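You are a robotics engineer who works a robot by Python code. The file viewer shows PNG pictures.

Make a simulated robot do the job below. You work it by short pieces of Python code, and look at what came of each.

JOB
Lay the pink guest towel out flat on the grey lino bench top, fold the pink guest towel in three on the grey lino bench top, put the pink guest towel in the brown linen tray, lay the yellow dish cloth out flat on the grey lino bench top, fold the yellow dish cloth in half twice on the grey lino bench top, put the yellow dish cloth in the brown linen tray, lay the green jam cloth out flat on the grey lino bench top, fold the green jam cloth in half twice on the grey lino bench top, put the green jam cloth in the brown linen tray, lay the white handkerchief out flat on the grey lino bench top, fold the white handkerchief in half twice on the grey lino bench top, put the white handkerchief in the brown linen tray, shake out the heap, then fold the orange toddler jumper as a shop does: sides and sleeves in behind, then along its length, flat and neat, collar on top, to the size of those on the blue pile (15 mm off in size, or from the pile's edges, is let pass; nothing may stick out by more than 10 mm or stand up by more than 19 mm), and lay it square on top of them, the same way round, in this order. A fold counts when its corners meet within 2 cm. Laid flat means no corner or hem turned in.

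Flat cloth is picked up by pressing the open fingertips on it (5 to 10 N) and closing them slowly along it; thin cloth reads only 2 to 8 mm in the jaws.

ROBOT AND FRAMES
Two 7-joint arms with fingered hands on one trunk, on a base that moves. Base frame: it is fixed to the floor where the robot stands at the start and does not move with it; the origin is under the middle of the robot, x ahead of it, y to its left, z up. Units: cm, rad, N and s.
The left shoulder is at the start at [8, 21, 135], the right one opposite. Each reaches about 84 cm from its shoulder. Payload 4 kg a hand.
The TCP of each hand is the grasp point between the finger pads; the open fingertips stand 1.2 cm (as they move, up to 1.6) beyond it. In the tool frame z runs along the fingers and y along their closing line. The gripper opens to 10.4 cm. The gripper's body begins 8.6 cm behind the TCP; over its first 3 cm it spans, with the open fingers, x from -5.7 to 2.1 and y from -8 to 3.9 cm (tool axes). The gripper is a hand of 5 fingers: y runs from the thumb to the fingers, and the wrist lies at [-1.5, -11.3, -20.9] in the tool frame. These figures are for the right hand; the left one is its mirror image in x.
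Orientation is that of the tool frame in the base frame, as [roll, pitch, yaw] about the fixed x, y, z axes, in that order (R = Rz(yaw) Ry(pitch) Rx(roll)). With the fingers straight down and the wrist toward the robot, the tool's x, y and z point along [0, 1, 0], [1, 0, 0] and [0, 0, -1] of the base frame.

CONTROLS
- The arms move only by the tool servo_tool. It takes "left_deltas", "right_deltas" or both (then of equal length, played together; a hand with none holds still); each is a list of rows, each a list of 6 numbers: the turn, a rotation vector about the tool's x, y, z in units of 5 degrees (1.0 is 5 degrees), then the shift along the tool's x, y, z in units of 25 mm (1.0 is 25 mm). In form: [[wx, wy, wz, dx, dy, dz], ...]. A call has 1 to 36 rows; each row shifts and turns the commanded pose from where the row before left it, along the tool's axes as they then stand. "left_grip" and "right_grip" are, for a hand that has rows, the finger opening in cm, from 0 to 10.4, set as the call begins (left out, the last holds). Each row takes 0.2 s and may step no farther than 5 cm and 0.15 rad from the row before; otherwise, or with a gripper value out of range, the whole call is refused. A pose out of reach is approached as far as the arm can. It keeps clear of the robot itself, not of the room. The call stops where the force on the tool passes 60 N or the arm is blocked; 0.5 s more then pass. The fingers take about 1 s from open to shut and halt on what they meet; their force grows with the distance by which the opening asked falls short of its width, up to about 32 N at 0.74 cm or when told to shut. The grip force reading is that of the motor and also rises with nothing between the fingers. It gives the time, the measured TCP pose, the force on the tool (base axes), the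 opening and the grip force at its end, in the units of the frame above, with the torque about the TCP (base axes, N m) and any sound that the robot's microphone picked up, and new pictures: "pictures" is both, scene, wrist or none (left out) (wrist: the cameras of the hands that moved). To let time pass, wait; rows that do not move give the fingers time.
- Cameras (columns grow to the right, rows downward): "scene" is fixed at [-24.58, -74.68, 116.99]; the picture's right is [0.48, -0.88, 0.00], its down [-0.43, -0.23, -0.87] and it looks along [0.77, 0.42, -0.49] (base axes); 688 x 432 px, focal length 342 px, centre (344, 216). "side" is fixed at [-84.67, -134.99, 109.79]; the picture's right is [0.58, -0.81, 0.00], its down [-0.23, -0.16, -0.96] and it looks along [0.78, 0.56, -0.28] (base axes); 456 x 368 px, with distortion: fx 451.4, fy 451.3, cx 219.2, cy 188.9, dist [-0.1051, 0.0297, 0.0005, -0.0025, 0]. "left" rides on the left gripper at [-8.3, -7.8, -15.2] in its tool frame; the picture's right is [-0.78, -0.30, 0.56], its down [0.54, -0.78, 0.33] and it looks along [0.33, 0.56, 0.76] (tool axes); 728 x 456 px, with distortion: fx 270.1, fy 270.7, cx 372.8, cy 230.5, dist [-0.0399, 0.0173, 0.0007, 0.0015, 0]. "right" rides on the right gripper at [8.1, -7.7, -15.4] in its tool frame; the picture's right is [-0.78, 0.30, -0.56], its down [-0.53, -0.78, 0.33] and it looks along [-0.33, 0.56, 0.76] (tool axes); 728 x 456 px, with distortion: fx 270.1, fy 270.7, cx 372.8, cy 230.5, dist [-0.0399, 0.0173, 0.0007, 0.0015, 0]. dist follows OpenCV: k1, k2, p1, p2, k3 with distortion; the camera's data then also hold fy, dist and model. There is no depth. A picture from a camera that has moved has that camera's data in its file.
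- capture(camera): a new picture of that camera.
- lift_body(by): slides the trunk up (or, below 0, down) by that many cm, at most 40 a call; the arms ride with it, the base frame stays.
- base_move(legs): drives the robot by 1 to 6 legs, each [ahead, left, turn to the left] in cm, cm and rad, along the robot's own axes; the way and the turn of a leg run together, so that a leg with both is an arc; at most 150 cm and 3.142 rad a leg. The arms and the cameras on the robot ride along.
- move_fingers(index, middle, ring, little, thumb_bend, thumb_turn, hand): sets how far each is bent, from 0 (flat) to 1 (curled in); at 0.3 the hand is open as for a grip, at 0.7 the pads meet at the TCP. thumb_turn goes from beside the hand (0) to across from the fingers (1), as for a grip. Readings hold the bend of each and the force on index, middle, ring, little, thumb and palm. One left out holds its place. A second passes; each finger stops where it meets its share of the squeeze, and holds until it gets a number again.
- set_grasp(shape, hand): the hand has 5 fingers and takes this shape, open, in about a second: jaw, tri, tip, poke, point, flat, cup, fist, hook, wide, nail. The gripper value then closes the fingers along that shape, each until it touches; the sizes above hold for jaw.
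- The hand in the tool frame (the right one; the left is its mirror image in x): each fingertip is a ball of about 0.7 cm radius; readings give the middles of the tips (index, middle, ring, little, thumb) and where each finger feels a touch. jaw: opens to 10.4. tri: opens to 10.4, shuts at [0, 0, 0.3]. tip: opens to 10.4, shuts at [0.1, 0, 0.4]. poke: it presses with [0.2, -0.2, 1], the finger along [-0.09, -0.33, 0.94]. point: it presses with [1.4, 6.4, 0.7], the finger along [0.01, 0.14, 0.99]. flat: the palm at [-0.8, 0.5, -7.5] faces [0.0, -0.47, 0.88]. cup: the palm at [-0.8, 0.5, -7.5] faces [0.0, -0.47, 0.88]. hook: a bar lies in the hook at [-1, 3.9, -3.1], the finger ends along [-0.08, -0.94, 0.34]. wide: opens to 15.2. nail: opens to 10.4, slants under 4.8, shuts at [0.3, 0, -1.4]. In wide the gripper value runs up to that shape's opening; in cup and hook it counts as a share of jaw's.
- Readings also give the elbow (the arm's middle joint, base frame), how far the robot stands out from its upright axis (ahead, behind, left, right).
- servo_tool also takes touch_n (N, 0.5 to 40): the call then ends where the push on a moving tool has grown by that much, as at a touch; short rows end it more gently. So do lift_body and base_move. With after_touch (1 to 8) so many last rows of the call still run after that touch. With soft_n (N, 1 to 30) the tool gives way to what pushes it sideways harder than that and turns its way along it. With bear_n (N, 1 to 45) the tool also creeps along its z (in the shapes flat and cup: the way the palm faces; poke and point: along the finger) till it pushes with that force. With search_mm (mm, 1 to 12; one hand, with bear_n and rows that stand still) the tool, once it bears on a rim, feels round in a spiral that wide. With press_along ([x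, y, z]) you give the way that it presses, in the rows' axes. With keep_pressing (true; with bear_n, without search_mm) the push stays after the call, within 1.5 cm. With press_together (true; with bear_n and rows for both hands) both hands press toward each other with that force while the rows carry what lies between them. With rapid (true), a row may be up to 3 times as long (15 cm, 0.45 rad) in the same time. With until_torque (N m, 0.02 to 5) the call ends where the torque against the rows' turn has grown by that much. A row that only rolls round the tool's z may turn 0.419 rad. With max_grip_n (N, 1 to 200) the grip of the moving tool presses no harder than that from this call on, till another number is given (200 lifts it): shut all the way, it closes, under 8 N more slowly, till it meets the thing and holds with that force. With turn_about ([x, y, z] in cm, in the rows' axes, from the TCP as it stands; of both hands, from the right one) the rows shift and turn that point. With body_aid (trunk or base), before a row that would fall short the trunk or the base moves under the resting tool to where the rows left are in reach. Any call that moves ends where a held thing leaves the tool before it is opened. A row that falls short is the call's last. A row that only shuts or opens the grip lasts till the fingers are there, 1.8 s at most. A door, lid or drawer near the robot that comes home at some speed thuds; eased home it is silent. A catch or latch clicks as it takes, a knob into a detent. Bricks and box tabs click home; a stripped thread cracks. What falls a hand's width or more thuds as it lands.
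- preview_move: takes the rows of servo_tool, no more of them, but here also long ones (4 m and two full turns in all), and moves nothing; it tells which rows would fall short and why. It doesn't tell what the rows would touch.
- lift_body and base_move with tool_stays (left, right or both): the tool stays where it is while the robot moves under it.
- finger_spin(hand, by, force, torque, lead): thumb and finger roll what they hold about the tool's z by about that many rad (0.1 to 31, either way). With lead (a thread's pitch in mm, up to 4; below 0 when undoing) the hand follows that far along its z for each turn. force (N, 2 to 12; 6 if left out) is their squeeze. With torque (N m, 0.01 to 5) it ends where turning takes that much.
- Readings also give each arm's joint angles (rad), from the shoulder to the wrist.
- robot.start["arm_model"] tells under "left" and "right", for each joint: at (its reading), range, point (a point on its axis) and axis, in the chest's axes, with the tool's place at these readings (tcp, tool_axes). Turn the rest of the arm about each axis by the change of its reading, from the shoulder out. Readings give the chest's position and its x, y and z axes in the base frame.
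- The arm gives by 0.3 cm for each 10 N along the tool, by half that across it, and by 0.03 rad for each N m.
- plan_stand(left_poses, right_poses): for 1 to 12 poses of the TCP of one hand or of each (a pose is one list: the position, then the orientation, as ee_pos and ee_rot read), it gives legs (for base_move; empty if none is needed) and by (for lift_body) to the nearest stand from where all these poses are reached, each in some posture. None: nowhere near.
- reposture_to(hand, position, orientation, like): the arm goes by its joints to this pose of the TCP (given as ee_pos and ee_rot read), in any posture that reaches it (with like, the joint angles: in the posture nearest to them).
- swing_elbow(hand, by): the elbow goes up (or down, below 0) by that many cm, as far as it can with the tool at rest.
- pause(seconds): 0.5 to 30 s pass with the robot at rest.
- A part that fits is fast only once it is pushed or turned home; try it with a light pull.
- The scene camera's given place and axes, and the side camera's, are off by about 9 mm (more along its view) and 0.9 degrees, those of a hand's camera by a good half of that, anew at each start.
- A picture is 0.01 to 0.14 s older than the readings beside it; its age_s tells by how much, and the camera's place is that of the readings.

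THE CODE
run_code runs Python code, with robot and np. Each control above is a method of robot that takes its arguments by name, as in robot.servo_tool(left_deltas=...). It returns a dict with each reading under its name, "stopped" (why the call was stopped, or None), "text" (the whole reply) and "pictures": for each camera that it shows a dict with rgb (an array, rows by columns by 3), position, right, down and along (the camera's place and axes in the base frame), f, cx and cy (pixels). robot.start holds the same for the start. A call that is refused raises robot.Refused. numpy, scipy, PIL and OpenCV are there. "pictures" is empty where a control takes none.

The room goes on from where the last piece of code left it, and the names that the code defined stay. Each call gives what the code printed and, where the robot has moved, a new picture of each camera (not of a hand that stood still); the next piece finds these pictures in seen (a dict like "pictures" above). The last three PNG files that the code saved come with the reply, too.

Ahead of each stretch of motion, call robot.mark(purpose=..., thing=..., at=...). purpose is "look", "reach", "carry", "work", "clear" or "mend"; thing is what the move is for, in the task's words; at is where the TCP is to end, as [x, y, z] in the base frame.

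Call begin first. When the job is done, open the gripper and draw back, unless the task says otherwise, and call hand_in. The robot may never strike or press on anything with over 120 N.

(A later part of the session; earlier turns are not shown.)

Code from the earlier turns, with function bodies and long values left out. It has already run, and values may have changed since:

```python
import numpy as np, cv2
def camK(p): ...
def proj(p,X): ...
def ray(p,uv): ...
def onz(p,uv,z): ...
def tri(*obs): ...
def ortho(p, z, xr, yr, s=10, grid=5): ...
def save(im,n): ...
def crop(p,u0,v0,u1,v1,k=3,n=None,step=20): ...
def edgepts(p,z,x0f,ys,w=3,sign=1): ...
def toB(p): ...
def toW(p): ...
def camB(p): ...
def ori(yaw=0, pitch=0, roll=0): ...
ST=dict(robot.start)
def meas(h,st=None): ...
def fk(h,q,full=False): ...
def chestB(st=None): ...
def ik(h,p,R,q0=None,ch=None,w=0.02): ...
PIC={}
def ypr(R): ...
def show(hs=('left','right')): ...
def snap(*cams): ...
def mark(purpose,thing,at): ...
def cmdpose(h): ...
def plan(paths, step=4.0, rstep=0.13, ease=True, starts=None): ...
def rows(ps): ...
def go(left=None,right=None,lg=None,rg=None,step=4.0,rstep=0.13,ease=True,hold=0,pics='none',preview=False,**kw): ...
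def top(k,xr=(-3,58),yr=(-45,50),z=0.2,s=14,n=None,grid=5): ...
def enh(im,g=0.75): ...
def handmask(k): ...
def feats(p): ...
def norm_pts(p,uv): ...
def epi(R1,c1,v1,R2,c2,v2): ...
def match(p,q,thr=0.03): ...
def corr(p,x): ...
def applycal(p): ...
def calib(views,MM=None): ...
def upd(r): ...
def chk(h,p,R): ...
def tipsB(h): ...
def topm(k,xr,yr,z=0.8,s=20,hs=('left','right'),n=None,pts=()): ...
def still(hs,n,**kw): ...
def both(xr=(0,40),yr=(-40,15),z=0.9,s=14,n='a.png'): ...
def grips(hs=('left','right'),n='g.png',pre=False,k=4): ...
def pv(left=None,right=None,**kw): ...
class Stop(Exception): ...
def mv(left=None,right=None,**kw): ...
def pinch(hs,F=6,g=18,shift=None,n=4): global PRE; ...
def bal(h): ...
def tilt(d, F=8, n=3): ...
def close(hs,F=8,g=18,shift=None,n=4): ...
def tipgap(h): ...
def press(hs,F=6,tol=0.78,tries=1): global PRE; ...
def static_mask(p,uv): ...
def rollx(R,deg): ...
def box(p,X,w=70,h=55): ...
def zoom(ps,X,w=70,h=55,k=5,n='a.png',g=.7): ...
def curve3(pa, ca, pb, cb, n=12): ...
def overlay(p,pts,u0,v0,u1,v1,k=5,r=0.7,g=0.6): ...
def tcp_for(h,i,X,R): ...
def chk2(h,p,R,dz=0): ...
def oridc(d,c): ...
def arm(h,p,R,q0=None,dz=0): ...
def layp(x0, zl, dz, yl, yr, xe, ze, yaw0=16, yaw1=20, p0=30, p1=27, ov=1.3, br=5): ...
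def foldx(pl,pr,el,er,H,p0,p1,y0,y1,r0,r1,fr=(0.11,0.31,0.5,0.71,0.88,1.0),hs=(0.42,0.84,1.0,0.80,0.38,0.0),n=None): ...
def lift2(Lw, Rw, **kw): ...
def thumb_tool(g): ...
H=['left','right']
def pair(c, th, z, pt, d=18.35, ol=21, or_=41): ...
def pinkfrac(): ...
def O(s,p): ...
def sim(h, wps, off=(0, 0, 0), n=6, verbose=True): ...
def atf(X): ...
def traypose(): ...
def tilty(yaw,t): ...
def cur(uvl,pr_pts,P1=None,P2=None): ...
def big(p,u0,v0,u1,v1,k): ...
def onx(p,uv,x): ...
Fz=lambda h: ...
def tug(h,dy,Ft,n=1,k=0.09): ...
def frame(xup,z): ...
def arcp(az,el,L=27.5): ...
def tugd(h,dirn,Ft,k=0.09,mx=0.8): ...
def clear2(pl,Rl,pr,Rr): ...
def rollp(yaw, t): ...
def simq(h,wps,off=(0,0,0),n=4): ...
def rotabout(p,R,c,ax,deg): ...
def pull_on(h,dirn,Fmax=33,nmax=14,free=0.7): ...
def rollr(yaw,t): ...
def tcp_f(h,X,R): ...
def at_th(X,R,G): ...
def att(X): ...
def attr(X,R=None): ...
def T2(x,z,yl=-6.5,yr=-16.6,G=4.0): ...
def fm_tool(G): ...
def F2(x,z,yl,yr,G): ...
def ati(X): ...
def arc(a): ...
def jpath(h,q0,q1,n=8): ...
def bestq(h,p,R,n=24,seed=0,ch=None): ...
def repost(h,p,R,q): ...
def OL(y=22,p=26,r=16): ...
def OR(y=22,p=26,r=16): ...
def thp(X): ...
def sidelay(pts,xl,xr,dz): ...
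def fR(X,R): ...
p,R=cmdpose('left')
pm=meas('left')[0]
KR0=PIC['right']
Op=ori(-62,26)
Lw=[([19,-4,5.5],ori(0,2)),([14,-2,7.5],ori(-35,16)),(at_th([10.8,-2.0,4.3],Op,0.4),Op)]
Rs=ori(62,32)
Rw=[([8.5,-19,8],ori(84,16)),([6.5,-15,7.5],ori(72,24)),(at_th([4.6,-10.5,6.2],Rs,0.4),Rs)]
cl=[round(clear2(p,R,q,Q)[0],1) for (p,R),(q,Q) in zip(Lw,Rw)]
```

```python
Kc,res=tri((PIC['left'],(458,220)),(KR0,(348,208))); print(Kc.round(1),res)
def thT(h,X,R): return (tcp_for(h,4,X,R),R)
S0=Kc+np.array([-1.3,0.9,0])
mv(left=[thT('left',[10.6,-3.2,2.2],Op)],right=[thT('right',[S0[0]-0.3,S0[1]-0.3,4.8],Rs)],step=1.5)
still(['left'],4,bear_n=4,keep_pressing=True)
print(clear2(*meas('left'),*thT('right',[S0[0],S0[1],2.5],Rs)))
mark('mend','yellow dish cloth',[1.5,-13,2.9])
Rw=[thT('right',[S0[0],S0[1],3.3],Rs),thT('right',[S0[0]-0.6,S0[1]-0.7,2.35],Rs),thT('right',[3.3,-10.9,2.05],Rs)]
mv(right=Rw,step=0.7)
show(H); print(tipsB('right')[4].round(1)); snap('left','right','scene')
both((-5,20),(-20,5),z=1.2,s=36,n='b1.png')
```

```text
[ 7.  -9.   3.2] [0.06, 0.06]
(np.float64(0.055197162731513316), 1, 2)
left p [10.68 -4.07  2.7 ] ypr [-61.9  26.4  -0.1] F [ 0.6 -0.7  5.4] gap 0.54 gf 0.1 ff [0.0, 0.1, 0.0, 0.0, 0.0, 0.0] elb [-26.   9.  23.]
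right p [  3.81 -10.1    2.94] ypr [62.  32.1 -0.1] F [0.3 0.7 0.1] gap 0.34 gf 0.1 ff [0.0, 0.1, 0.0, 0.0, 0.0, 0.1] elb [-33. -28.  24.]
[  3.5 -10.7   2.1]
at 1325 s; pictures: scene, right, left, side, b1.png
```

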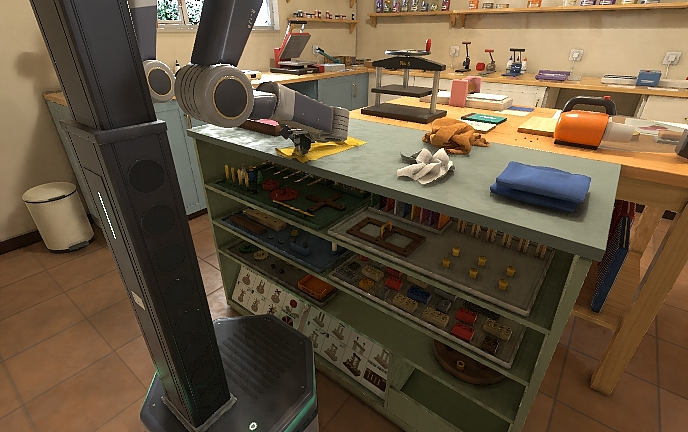

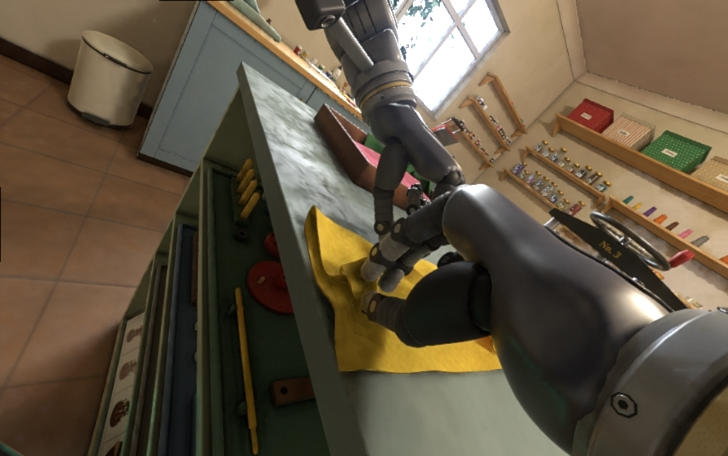

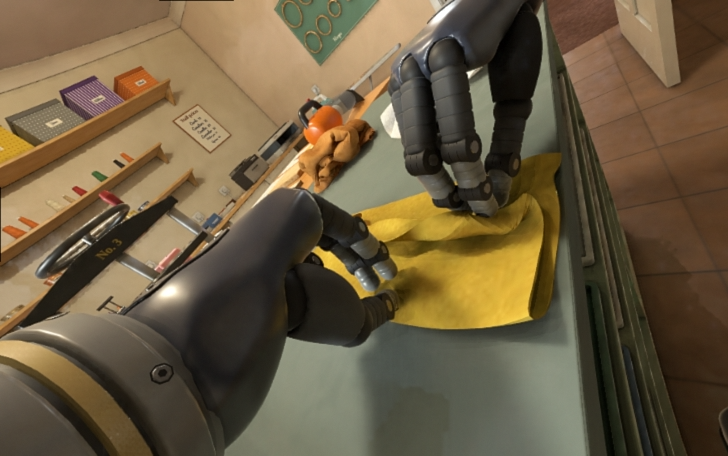

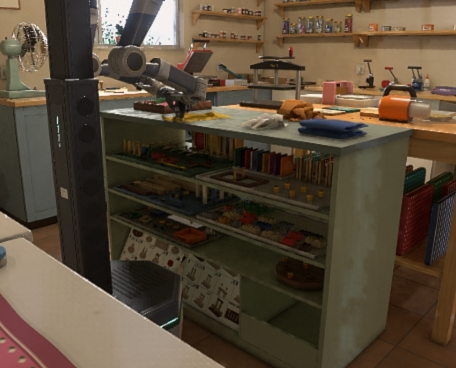

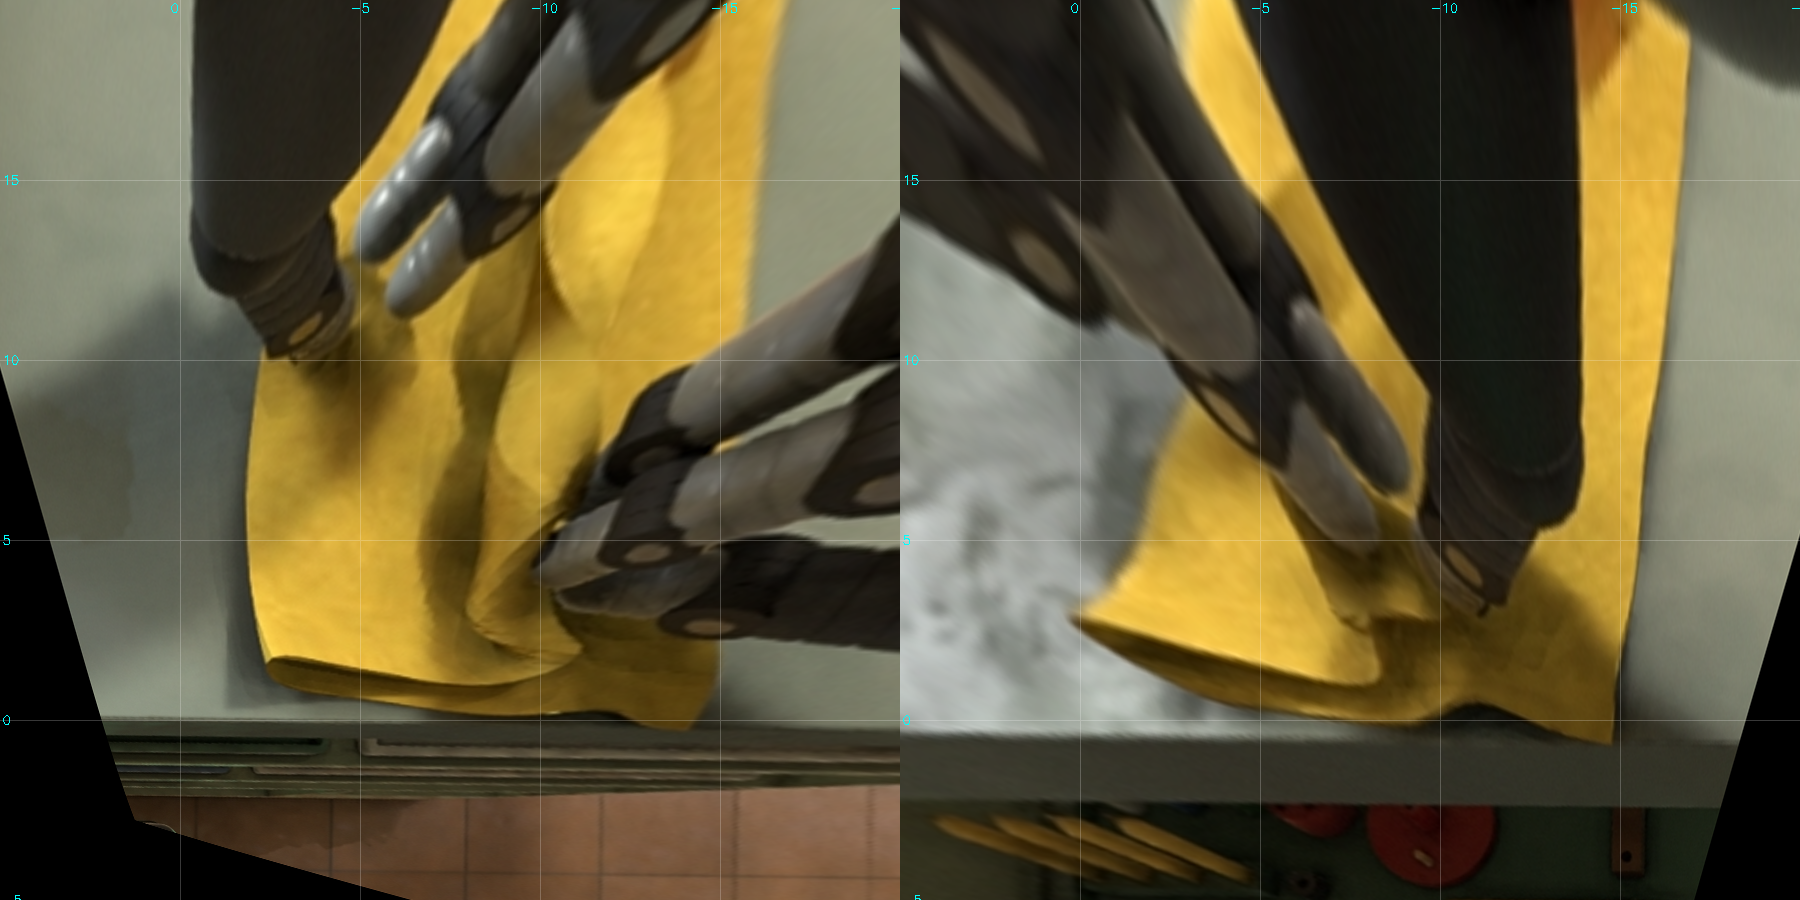

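```python
save(np.hstack([enh(crop(PIC['left'],420,140,570,290,6,step=10),0.7),enh(crop(PIC['right'],290,210,440,360,6,step=10),0.7)]),'a1.png')
```

```text
at 1325 s; pictures: a1.png
```

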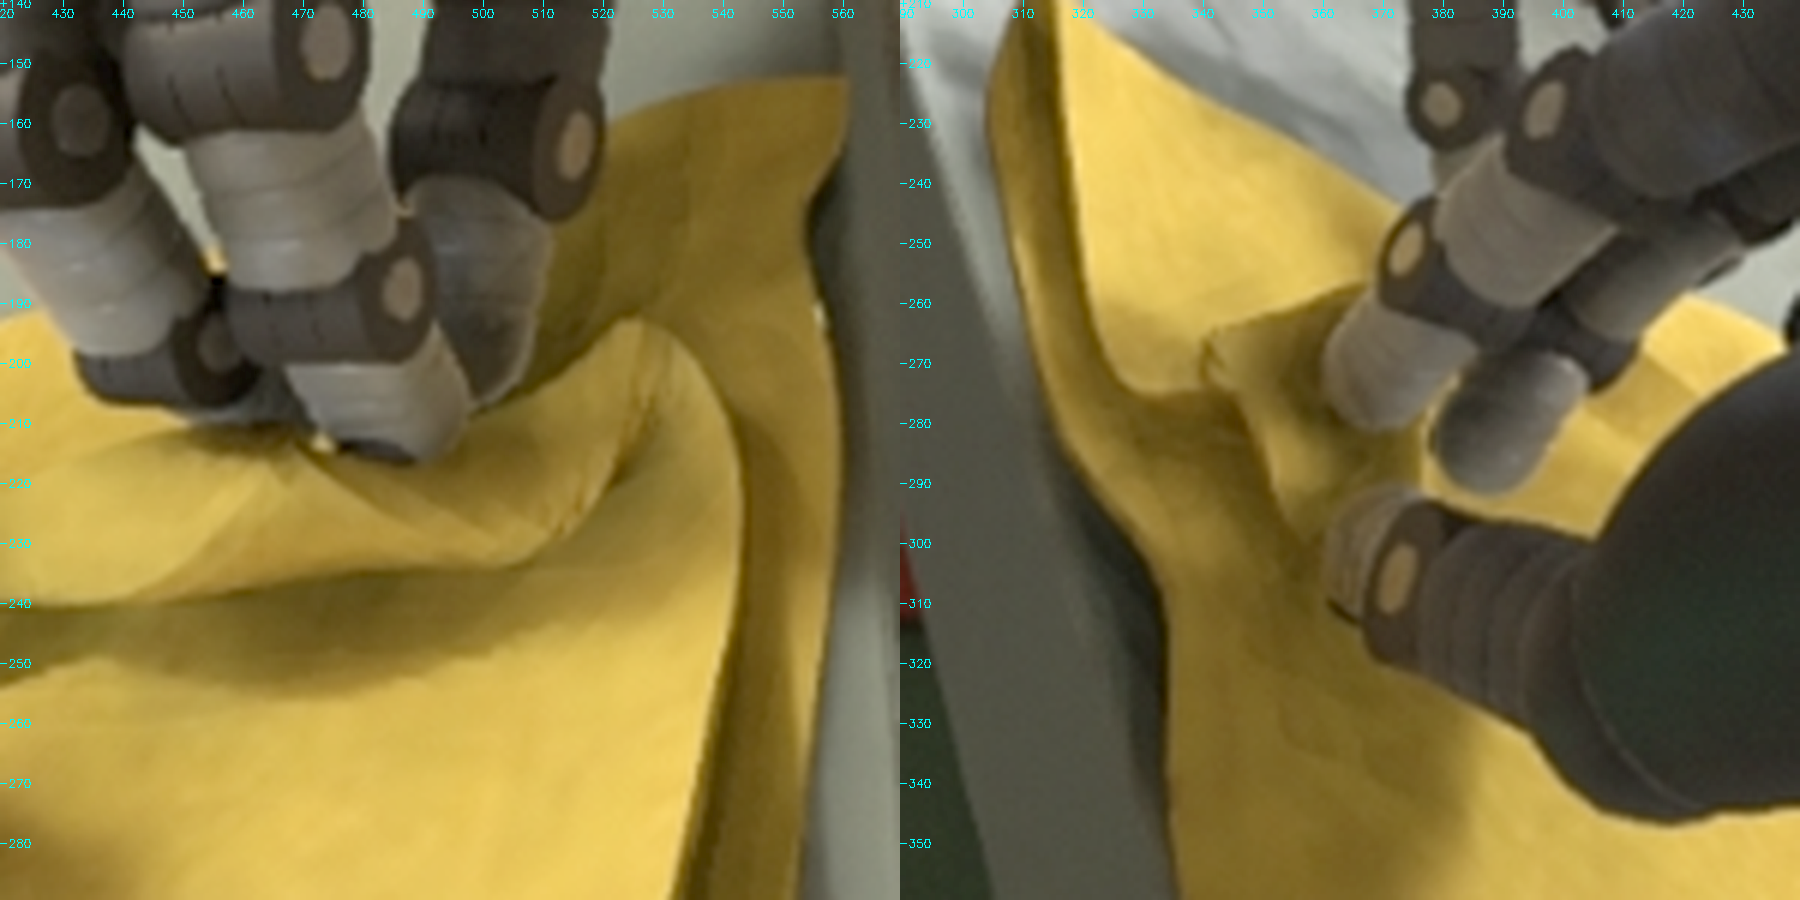

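```python
def dn(h): return list(map(float,cmdpose(h)[1].T@np.array([0,0,-1.])))
still(['right'],3,bear_n=2,press_along=dn('right')); print(tipsB('right')[4].round(2),Fz('right').round(1))
p,R=cmdpose('right'); t=tipsB('right')[4]
mv(right=[(p+np.array([1.3-t[0],-13.5-t[1],0]),R)],step=0.6,bear_n=2,press_along=dn('right'))
show(H); print(tipsB('right')[4].round(1)); snap('left','right','scene')
both((-5,30),(-20,5),z=1.0,s=30,n='b1.png')
```

```text
[  3.55 -10.63   1.95] [-0.5  0.5  0.5]
left p [10.68 -4.16  2.72] ypr [-61.9  26.4  -0.1] F [-0.2 -1.3  4.4] gap 0.37 gf 0.2 ff [0.0, 0.0, 0.0, 0.0, 0.0, 0.0] elb [-26.   9.  23.]
right p [  1.54 -12.84   2.82] ypr [62.1 32.2 -0.3] F [1.4 1.1 2.8] gap 0.4 gf 0.1 ff [0.1, 0.1, 0.1, 0.1, 0.0, 0.0] elb [-35. -28.  25.]
[  1.3 -13.4   2. ]
at 1328 s; pictures: scene, right, side, b1.png
```

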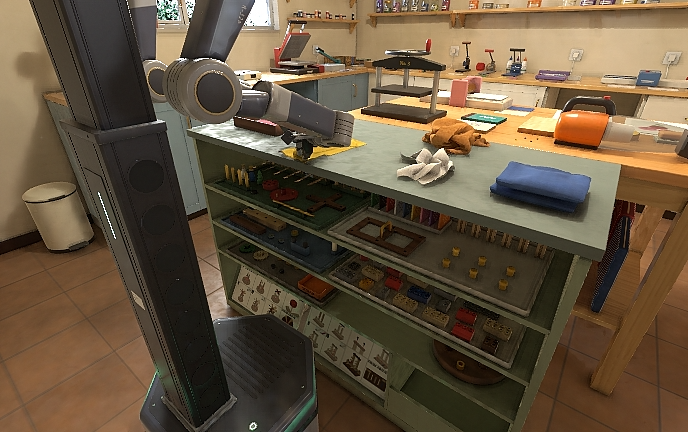

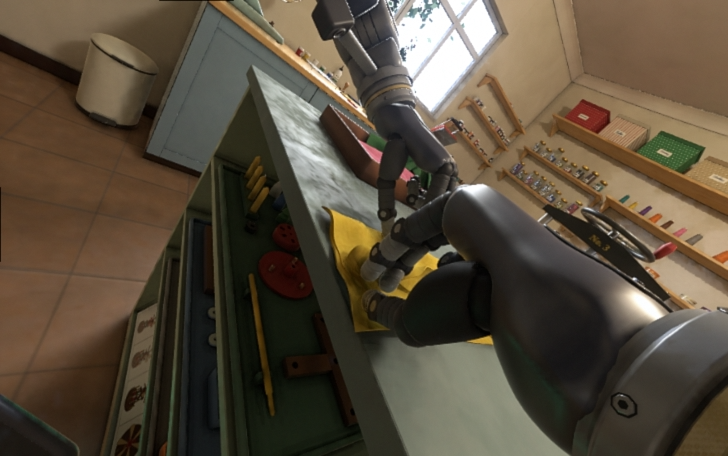

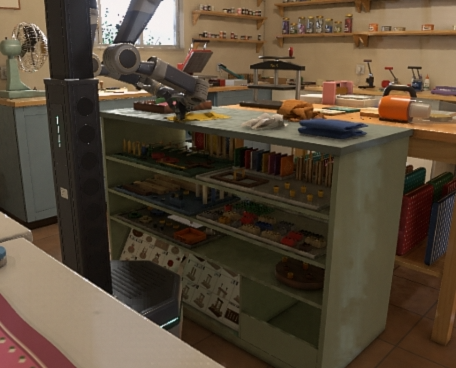

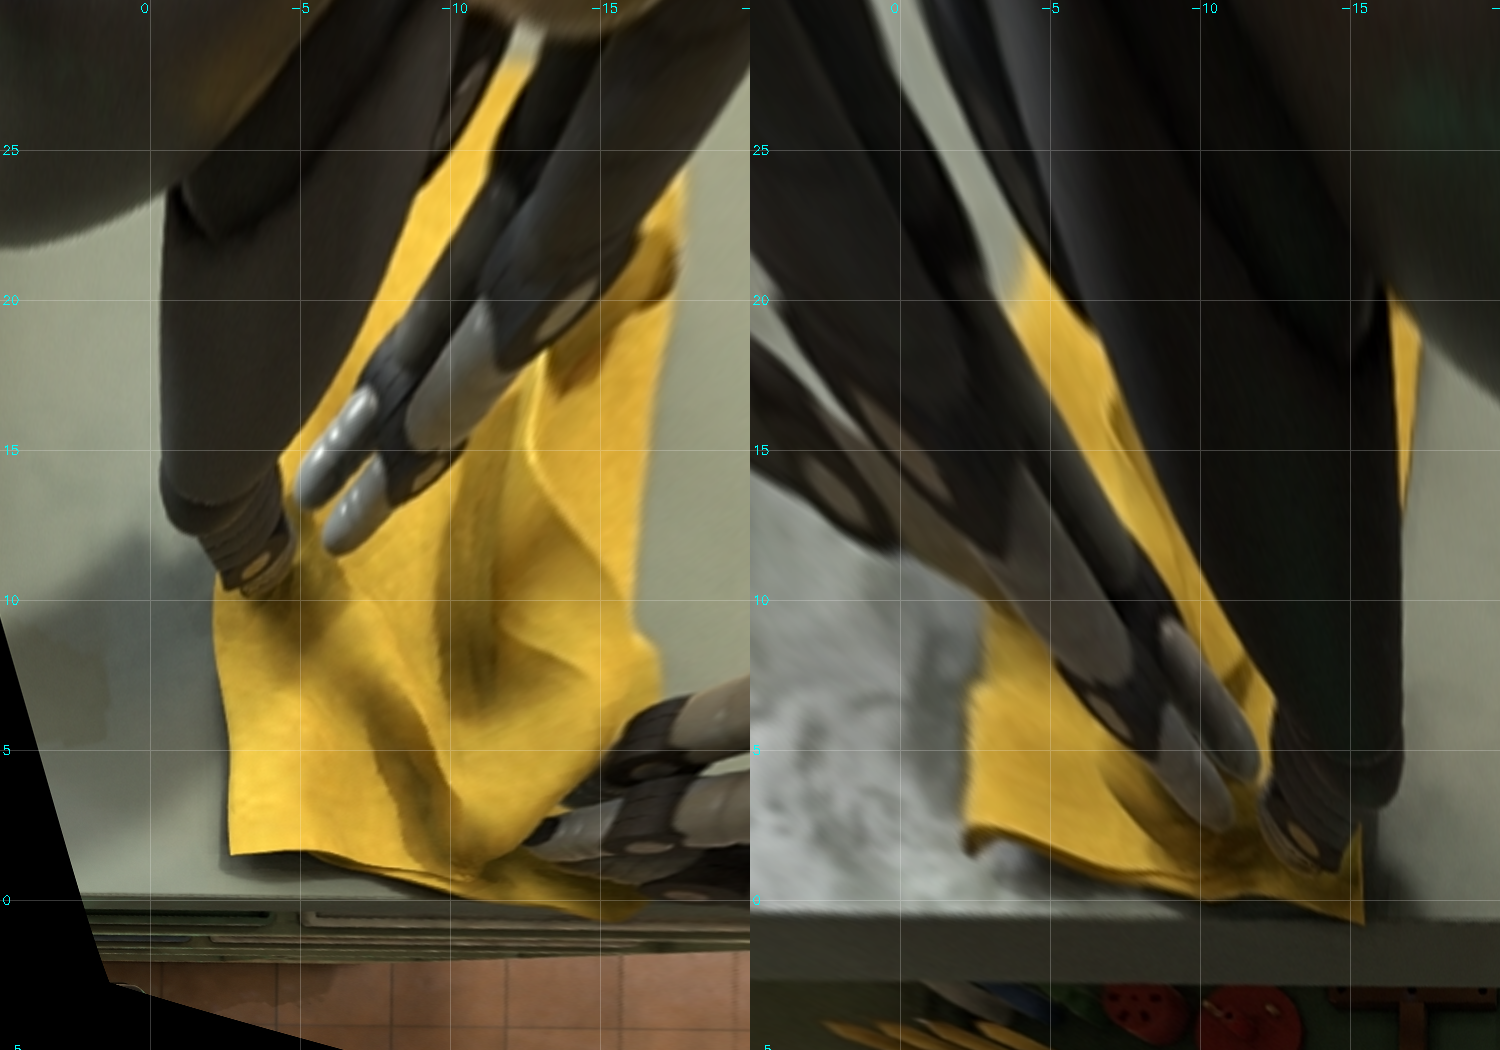

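```python
p,R=meas('right')
mv(right=[(p+[0,-0.3,2.5],R),([8,-19,9],ori(75,18)),([17,-19.5,10],ori(84,6))],step=3)
upd(robot.pause(seconds=0.5)); snap('left','right','scene')
both((-5,32),(-22,5),z=1.0,s=28,n='b1.png')
```

```text
at 1331 s; pictures: scene, right, side, b1.png
```

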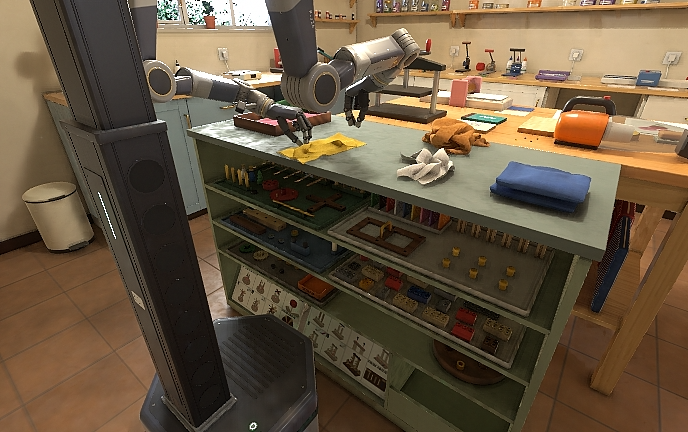

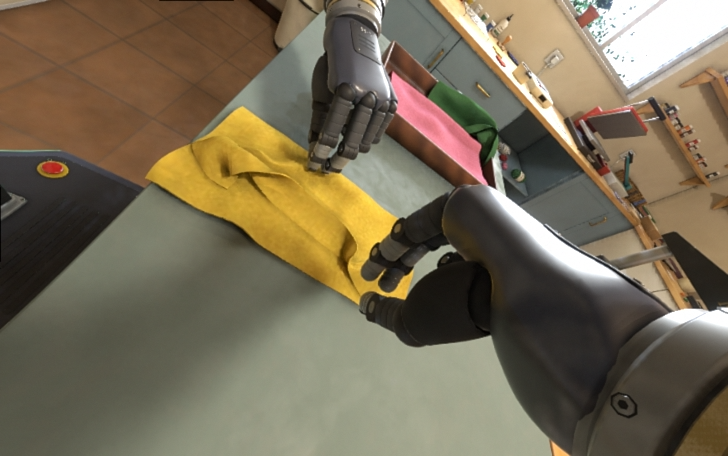

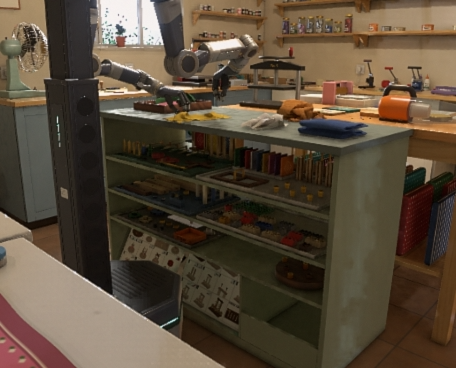

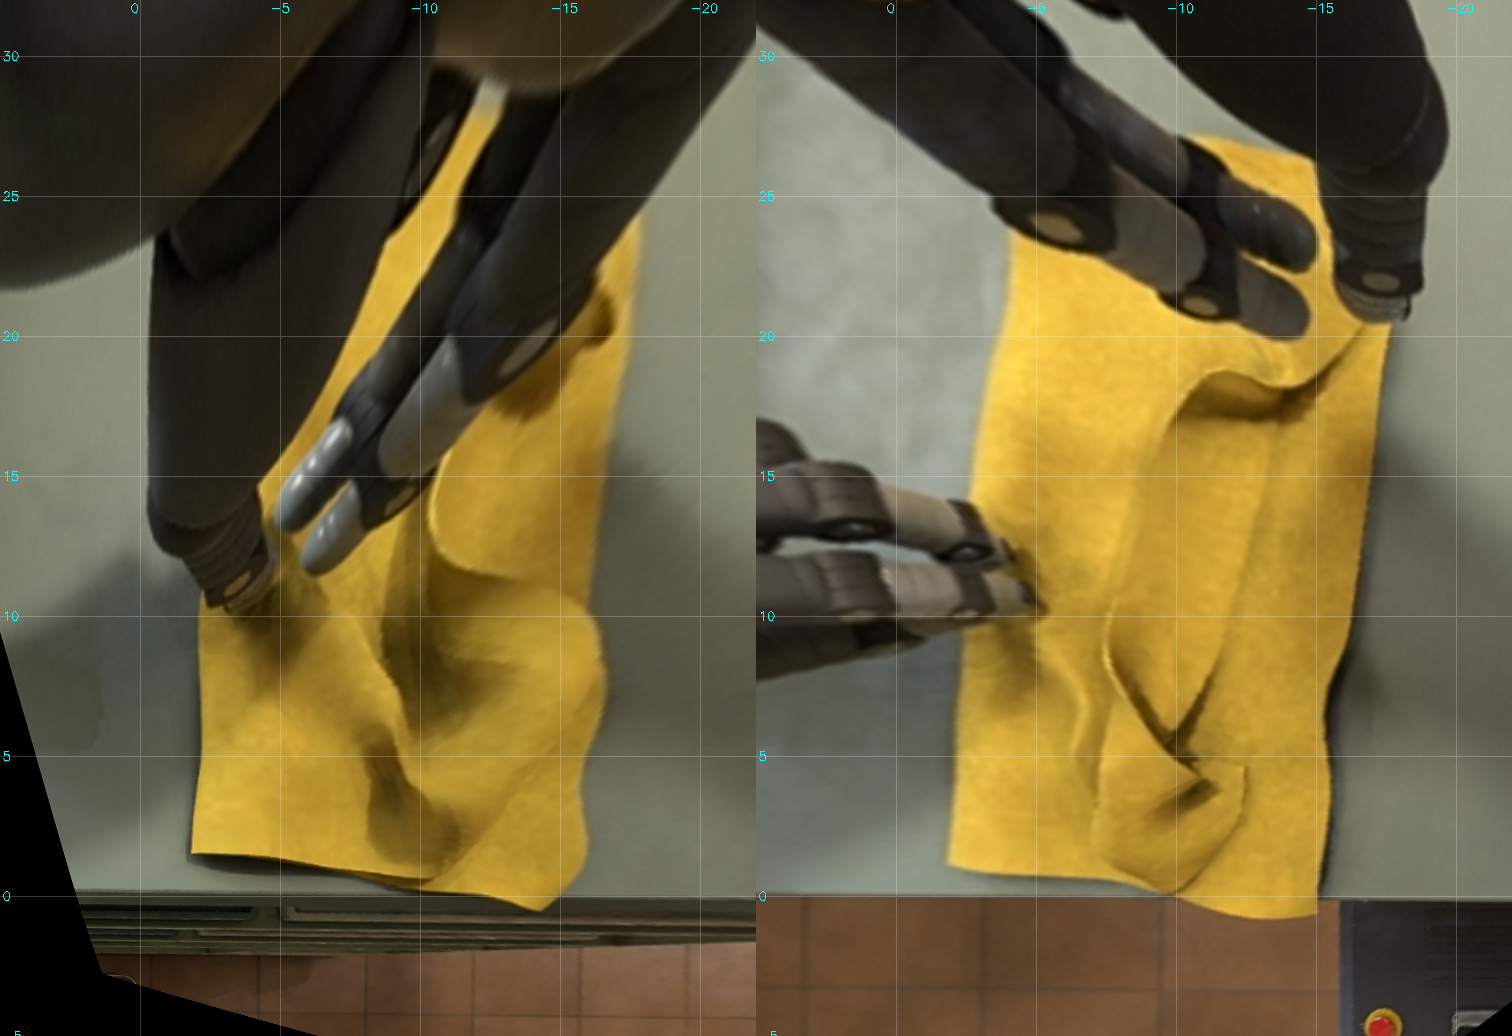

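```python
save(np.hstack([enh(crop(PIC['left'],400,150,580,330,5,step=10),0.75),enh(crop(PIC['right'],140,90,320,270,5,step=10),0.75)]),'a1.png')
save(np.hstack([enh(crop(PIC['right'],300,190,440,330,6,step=10),0.75),cv2.copyMakeBorder(enh(crop(PIC['scene'],275,115,375,175,10,step=10),0.8),0,240,0,0,0)]),'b1.png')
```

```text
at 1331 s; pictures: a1.png, b1.png
```

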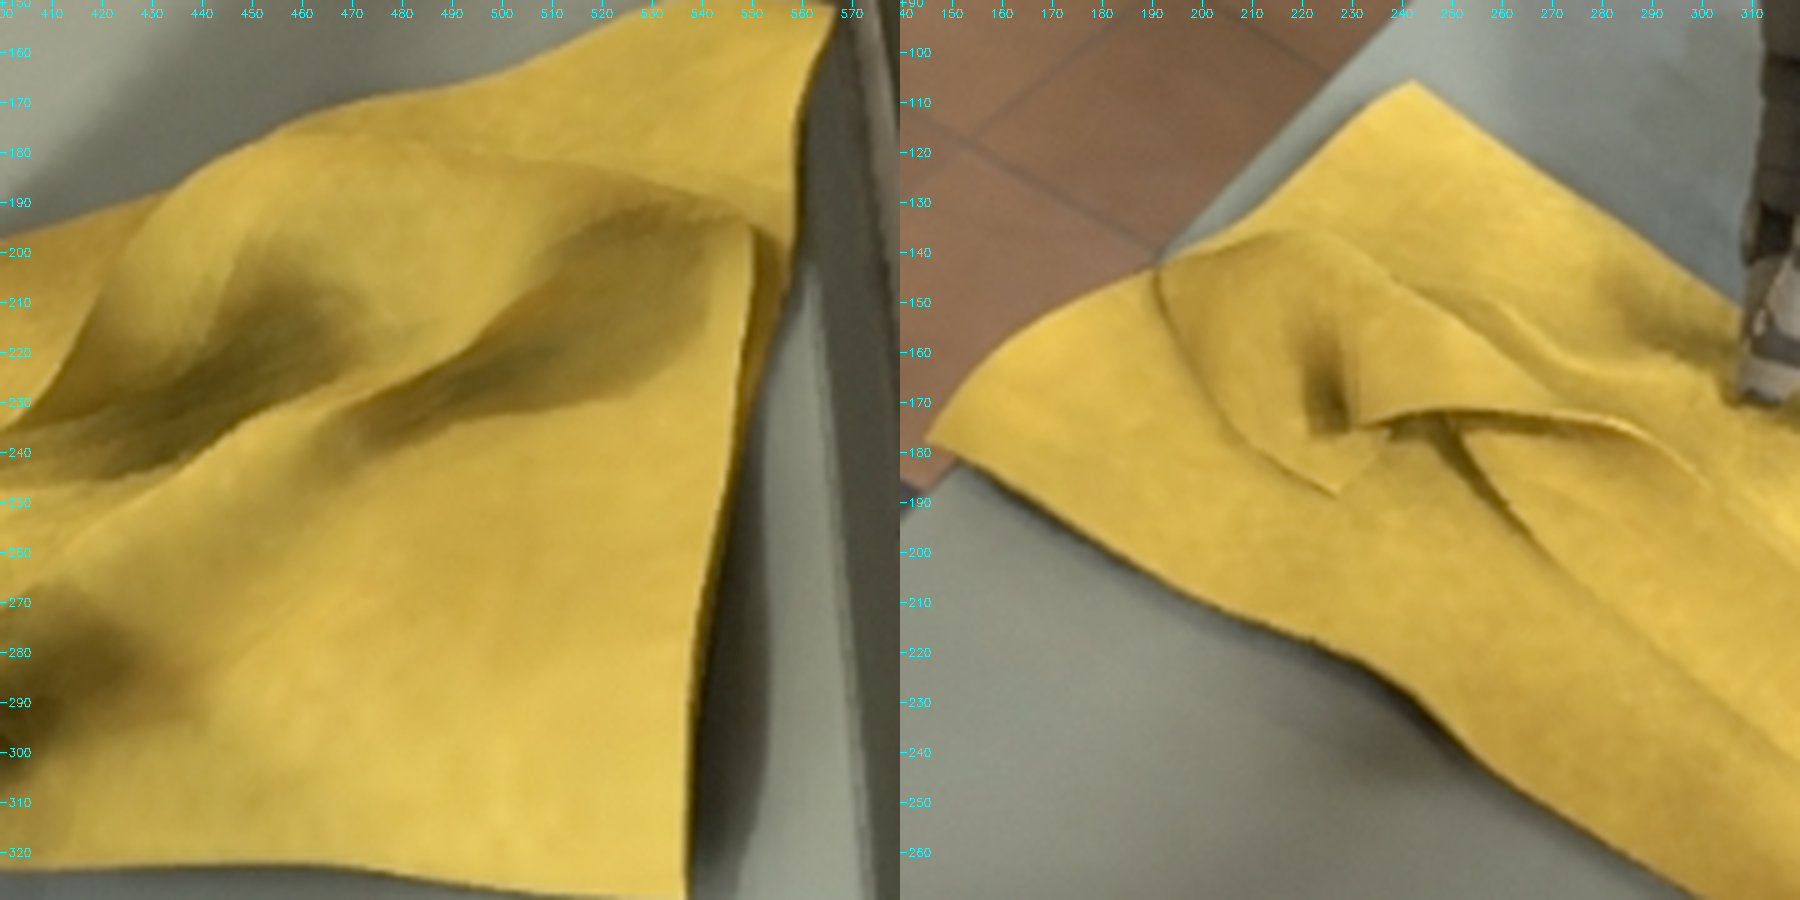

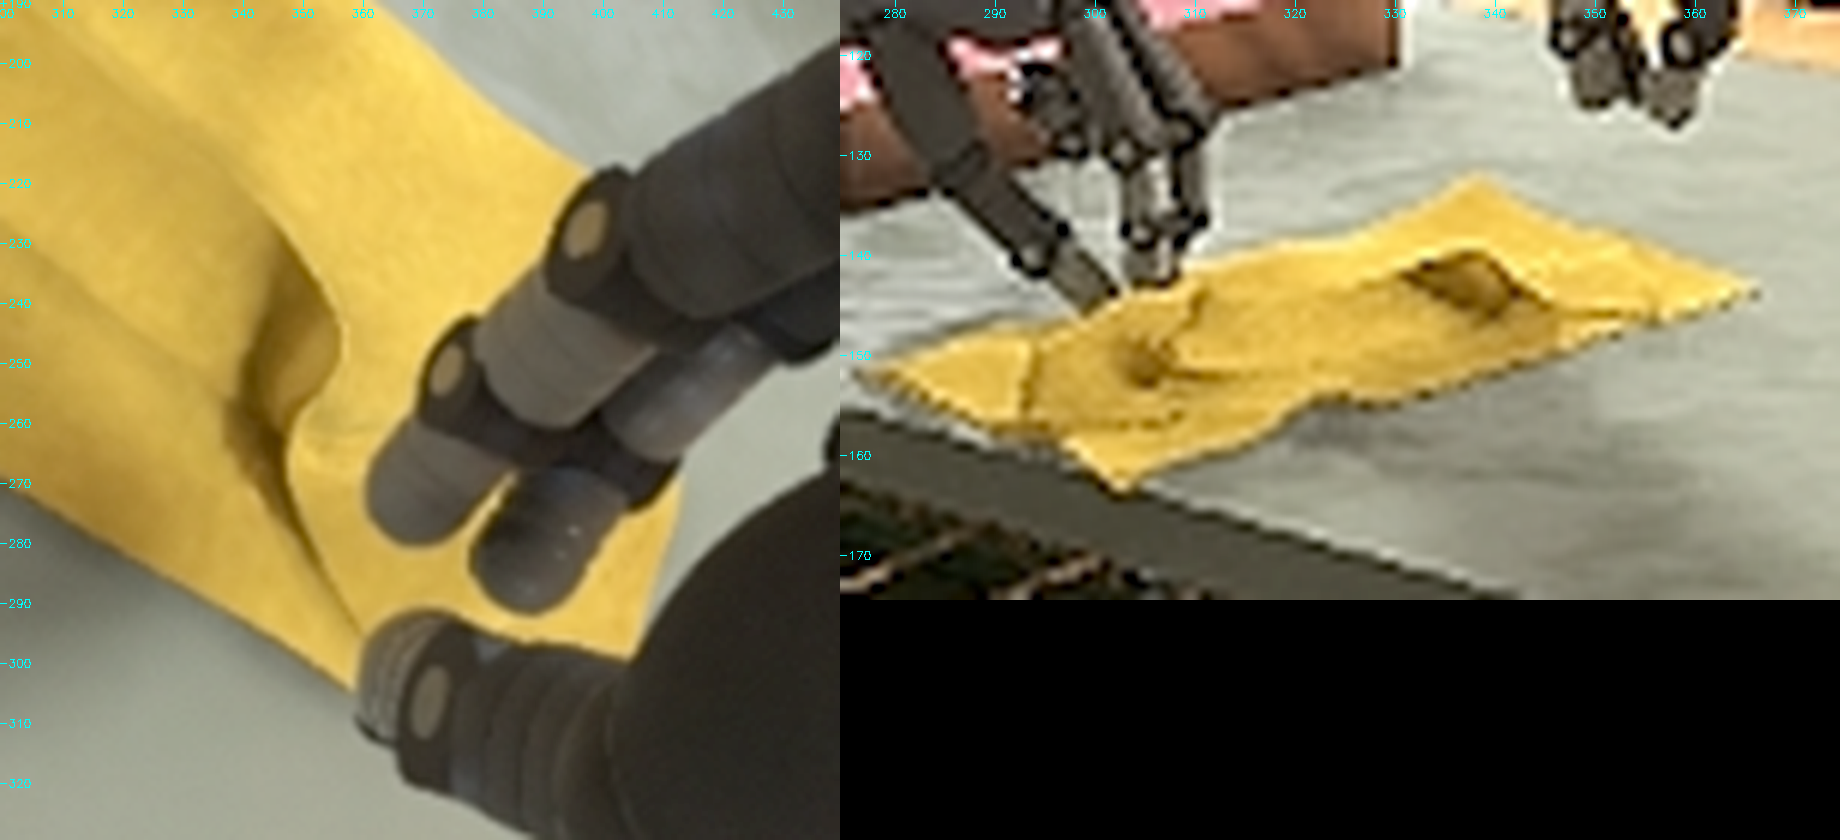

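```python
Op=ori(-62,17); Rs=ori(84,17)
mark('mend','yellow dish cloth',[26,-16,2.7])
Lw=[thT('left',[10.3,-3.4,6],ori(-62,24)),thT('left',[4.5,-10.5,6.3],Op),thT('left',[3.6,-11.6,4],Op),thT('left',[3.6,-11.6,2.2],Op)]
Rw=[thT('right',[19,-18.5,8.5],ori(84,10)),thT('right',[22,-16,6],Rs),thT('right',[22.2,-15.7,4],Rs),thT('right',[22.2,-15.7,2.2],Rs)]
cl=[round(clear2(p,R,q,Q)[0],1) for (p,R),(q,Q) in zip(Lw,Rw)]; print(cl,simq('left',Lw),simq('right',Rw))
mv(left=Lw,right=Rw,step=2.5)
still(H,4,bear_n=2.5); print([tipsB(h)[4].round(2) for h in H],[Fz(h).round(1) for h in H])
pl,pr=cmdpose('left')[0],cmdpose('right')[0]; tl,tr=tipsB('left')[4],tipsB('right')[4]
mv(left=[(pl+[1.0-tl[0],-13.7-tl[1],0],Op)],right=[(pr+[25.6-tr[0],-16.6-tr[1],0],Rs)],step=0.6,bear_n=2.5)
show(H); snap('left','right','scene')
both((-5,32),(-22,5),z=1.0,s=28,n='b1.png')
```

```text
[np.float64(7.9), np.float64(9.6), np.float64(10.1), np.float64(10.1)] (0.0, np.float64(0.7), array([-32.,   4.,  25.]), array([ 0.83, -0.44, -0.82,  1.6 ,  0.66, -1.  , -1.48])) (0.0, np.float64(0.33), array([ -7., -29.,  26.]), array([-0.02,  0.56,  0.17,  0.75,  0.87, -1.41, -1.79]))
[array([  3.9, -11.7,   2.1]), array([ 22.26, -15.58,   2.07])] [array([-0. ,  0.3,  2.7]), array([ 0. , -1. ,  1.7])]
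stopped: stopped in row 8 (left hand): the arm was blocked (forearm on the robot's body); the commanded pose is now the measured one
left p [  2.32 -13.58   2.82] ypr [-61.8  16.6   0.8] F [-0.  -0.4  0.1] gap 0.57 gf 0.0 ff [0.0, 0.0, 0.0, 0.0, 0.0, 0.0] elb [-34.   4.  26.]
right p [ 25.11 -15.51   2.75] ypr [83.9 17.2 -0. ] F [-2.1  0.5  2.4] gap 0.5 gf 0.0 ff [0.0, 0.0, 0.1, 0.0, 0.1, 0.0] elb [ -4. -29.  28.]
STOPPED stopped in row 8 (left hand): the arm was blocked (forearm on the robot's body); the commanded pose is now the measured one
at 1337 s; hardest press of base, trunk or arm so far: 65 N; pictures: scene, right, left, side, b1.png
```

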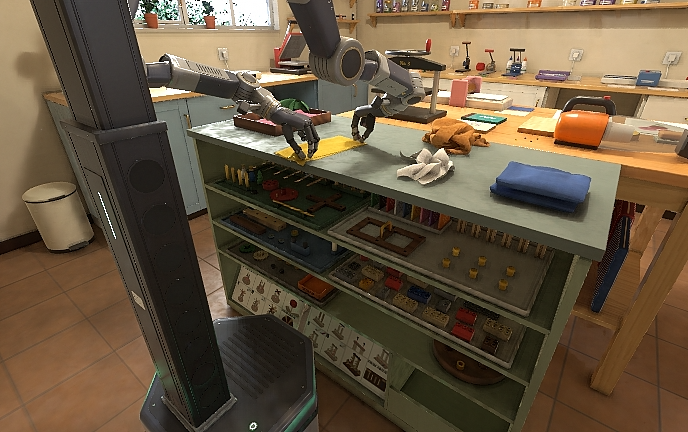

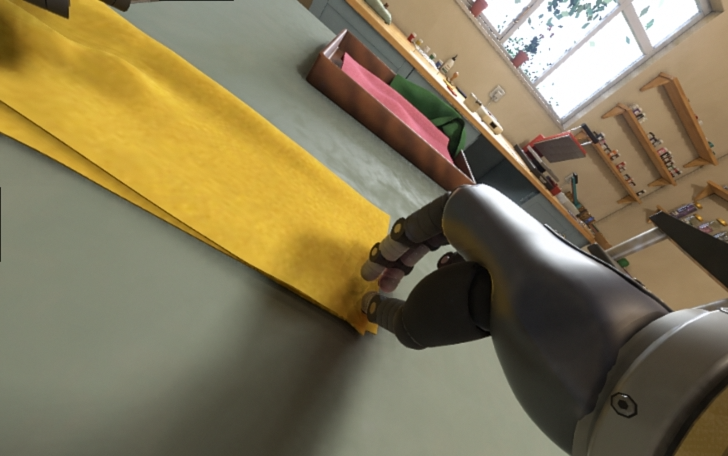

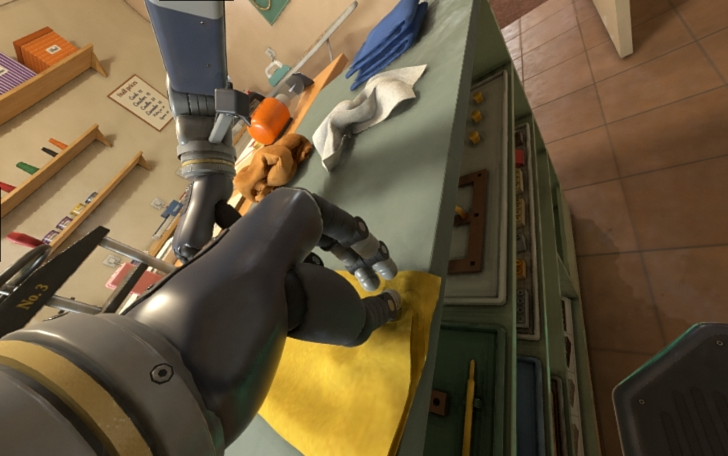

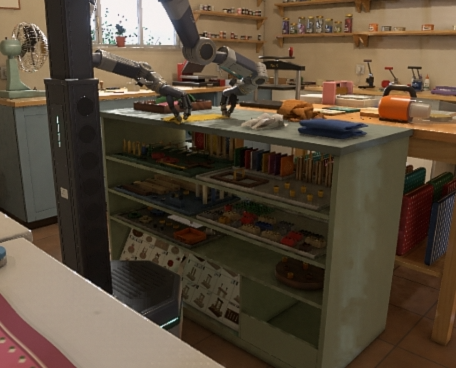

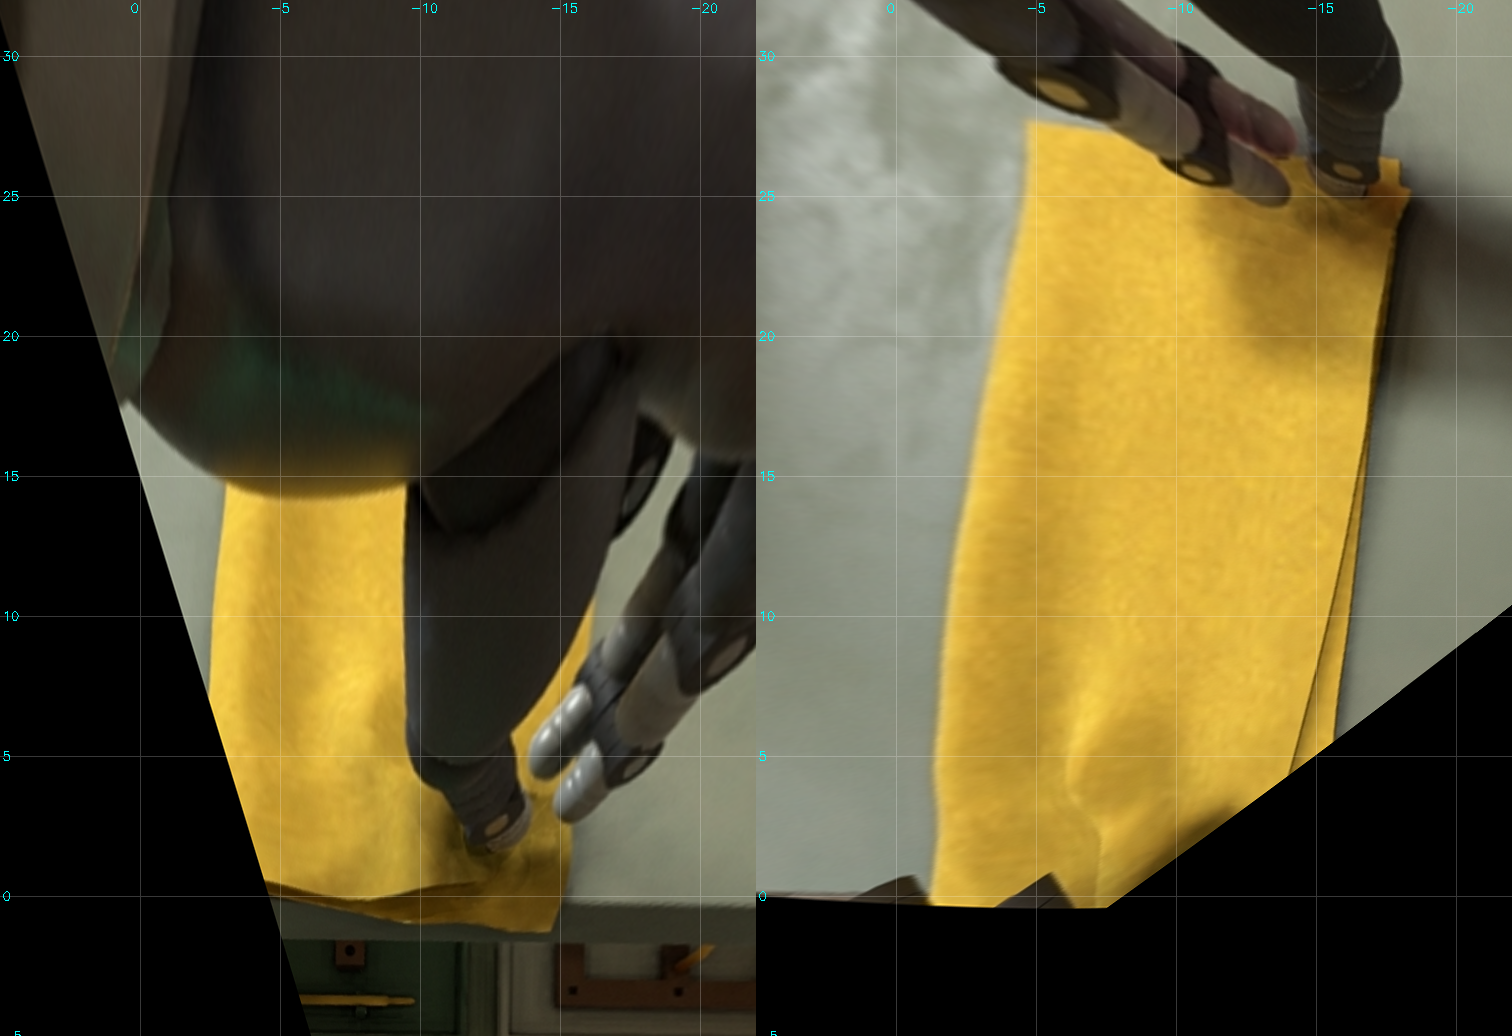

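```python
print(ST['text'][-900:] if 'text' in ST else '')
print(np.round(ST['left_joint angles'],2))
q=np.array(ST['left_joint angles']); c,C=chestB(); print((fk('left',q,True)[2]@C.T+c).round(0))
for b in bestq('left',*meas('left'),16)[:16]: print(b)
```

```text
taken
[ 0.72 -0.49 -0.77  1.63  0.64 -0.93 -1.48]
[[-22.  13.  59.]
 [-22.  13.  52.]
 [-25.  10.  44.]
 [-34.   4.  26.]
 [-24.   4.  25.]
 [ -5.   2.  20.]
 [ -2.  -3.  15.]]
(np.float64(0.9), array([-0.41, -0.26, -0.12,  1.63,  0.71, -0.65, -0.98]), array([-30.,  17.,  24.]))
(np.float64(0.9), array([-0.58, -0.25,  0.  ,  1.63,  0.7 , -0.62, -0.93]), array([-30.,  18.,  24.]))
(np.float64(0.89), array([-0.79, -0.26,  0.15,  1.63,  0.7 , -0.59, -0.86]), array([-29.,  19.,  24.]))
(np.float64(0.89), array([-0.96, -0.27,  0.27,  1.63,  0.68, -0.56, -0.79]), array([-28.,  21.,  24.]))
(np.float64(0.89), array([-0.91, -0.26,  0.24,  1.63,  0.69, -0.57, -0.81]), array([-28.,  20.,  24.]))
(np.float64(0.88), array([-0.97, -0.27,  0.29,  1.63,  0.68, -0.56, -0.78]), array([-28.,  21.,  24.]))
(np.float64(0.87), array([-0.99, -0.27,  0.3 ,  1.63,  0.68, -0.55, -0.78]), array([-28.,  21.,  24.]))
(np.float64(0.81), array([-1.05, -0.28,  0.34,  1.63,  0.68, -0.54, -0.75]), array([-27.,  21.,  24.]))
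(np.float64(0.79), array([-1.08, -0.28,  0.36,  1.63,  0.67, -0.54, -0.74]), array([-27.,  21.,  24.]))
(np.float64(0.79), array([-1.08, -0.28,  0.36,  1.63,  0.67, -0.54, -0.74]), array([-27.,  21.,  24.]))
(np.float64(0.64), array([-1.23, -0.3 ,  0.46,  1.63,  0.65, -0.51, -0.67]), array([-26.,  22.,  24.]))
(np.float64(0.59), array([-1.27, -0.3 ,  0.49,  1.63,  0.65, -0.5 , -0.64]), array([-26.,  23.,  24.]))
(np.float64(0.51), array([-1.35, -0.32,  0.54,  1.63,  0.63, -0.48, -0.6 ]), array([-25.,  23.,  24.]))
(np.float64(0.42), array([-0.73, -0.26,  0.11,  1.63, -2.44,  0.6 ,  2.26]), array([-29.,  19.,  24.]))
(np.float64(0.42), array([-0.64, -0.25,  0.05,  1.63, -2.44,  0.61,  2.24]), array([-29.,  19.,  24.]))
(np.float64(0.41), array([-1.46, -0.34,  0.6 ,  1.63,  0.61, -0.46, -0.53]), array([-24.,  24.,  24.]))
at 1337 s; hardest press of base, trunk or arm so far: 65 N; pictures: none, as the robot has not moved
```

```python
mark('mend','yellow dish cloth',meas('left')[0])
r=upd(robot.swing_elbow(hand='left',by=-2.5)); print(r['stopped'],np.round(ST['left_joint angles'],2)); show(H)
def elb(h): return toB(np.array(ST[h+'_elbow']))
print(elb('left').round(0))
```

```text
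None [ 0.18 -0.32 -0.52  1.63  0.71 -0.76 -1.2 ]
left p [  2.29 -13.61   2.84] ypr [-61.8  16.6   0.7] F [-0.2 -0.2  0.5] gap 0.52 gf 0.1 ff [0.0, 0.0, 0.1, 0.1, 0.1, 0.0] elb [-33.  12.  24.]
right p [ 25.12 -15.5    2.8 ] ypr [83.9 17.2 -0. ] F [-0.2  1.9  3.5] gap 0.34 gf 0.0 ff [0.0, 0.0, 0.0, 0.1, 0.1, 0.0] elb [ -4. -29.  28.]
[-33.  12.  24.]
at 1338 s; hardest press of base, trunk or arm so far: 65 N; pictures: scene, side
```

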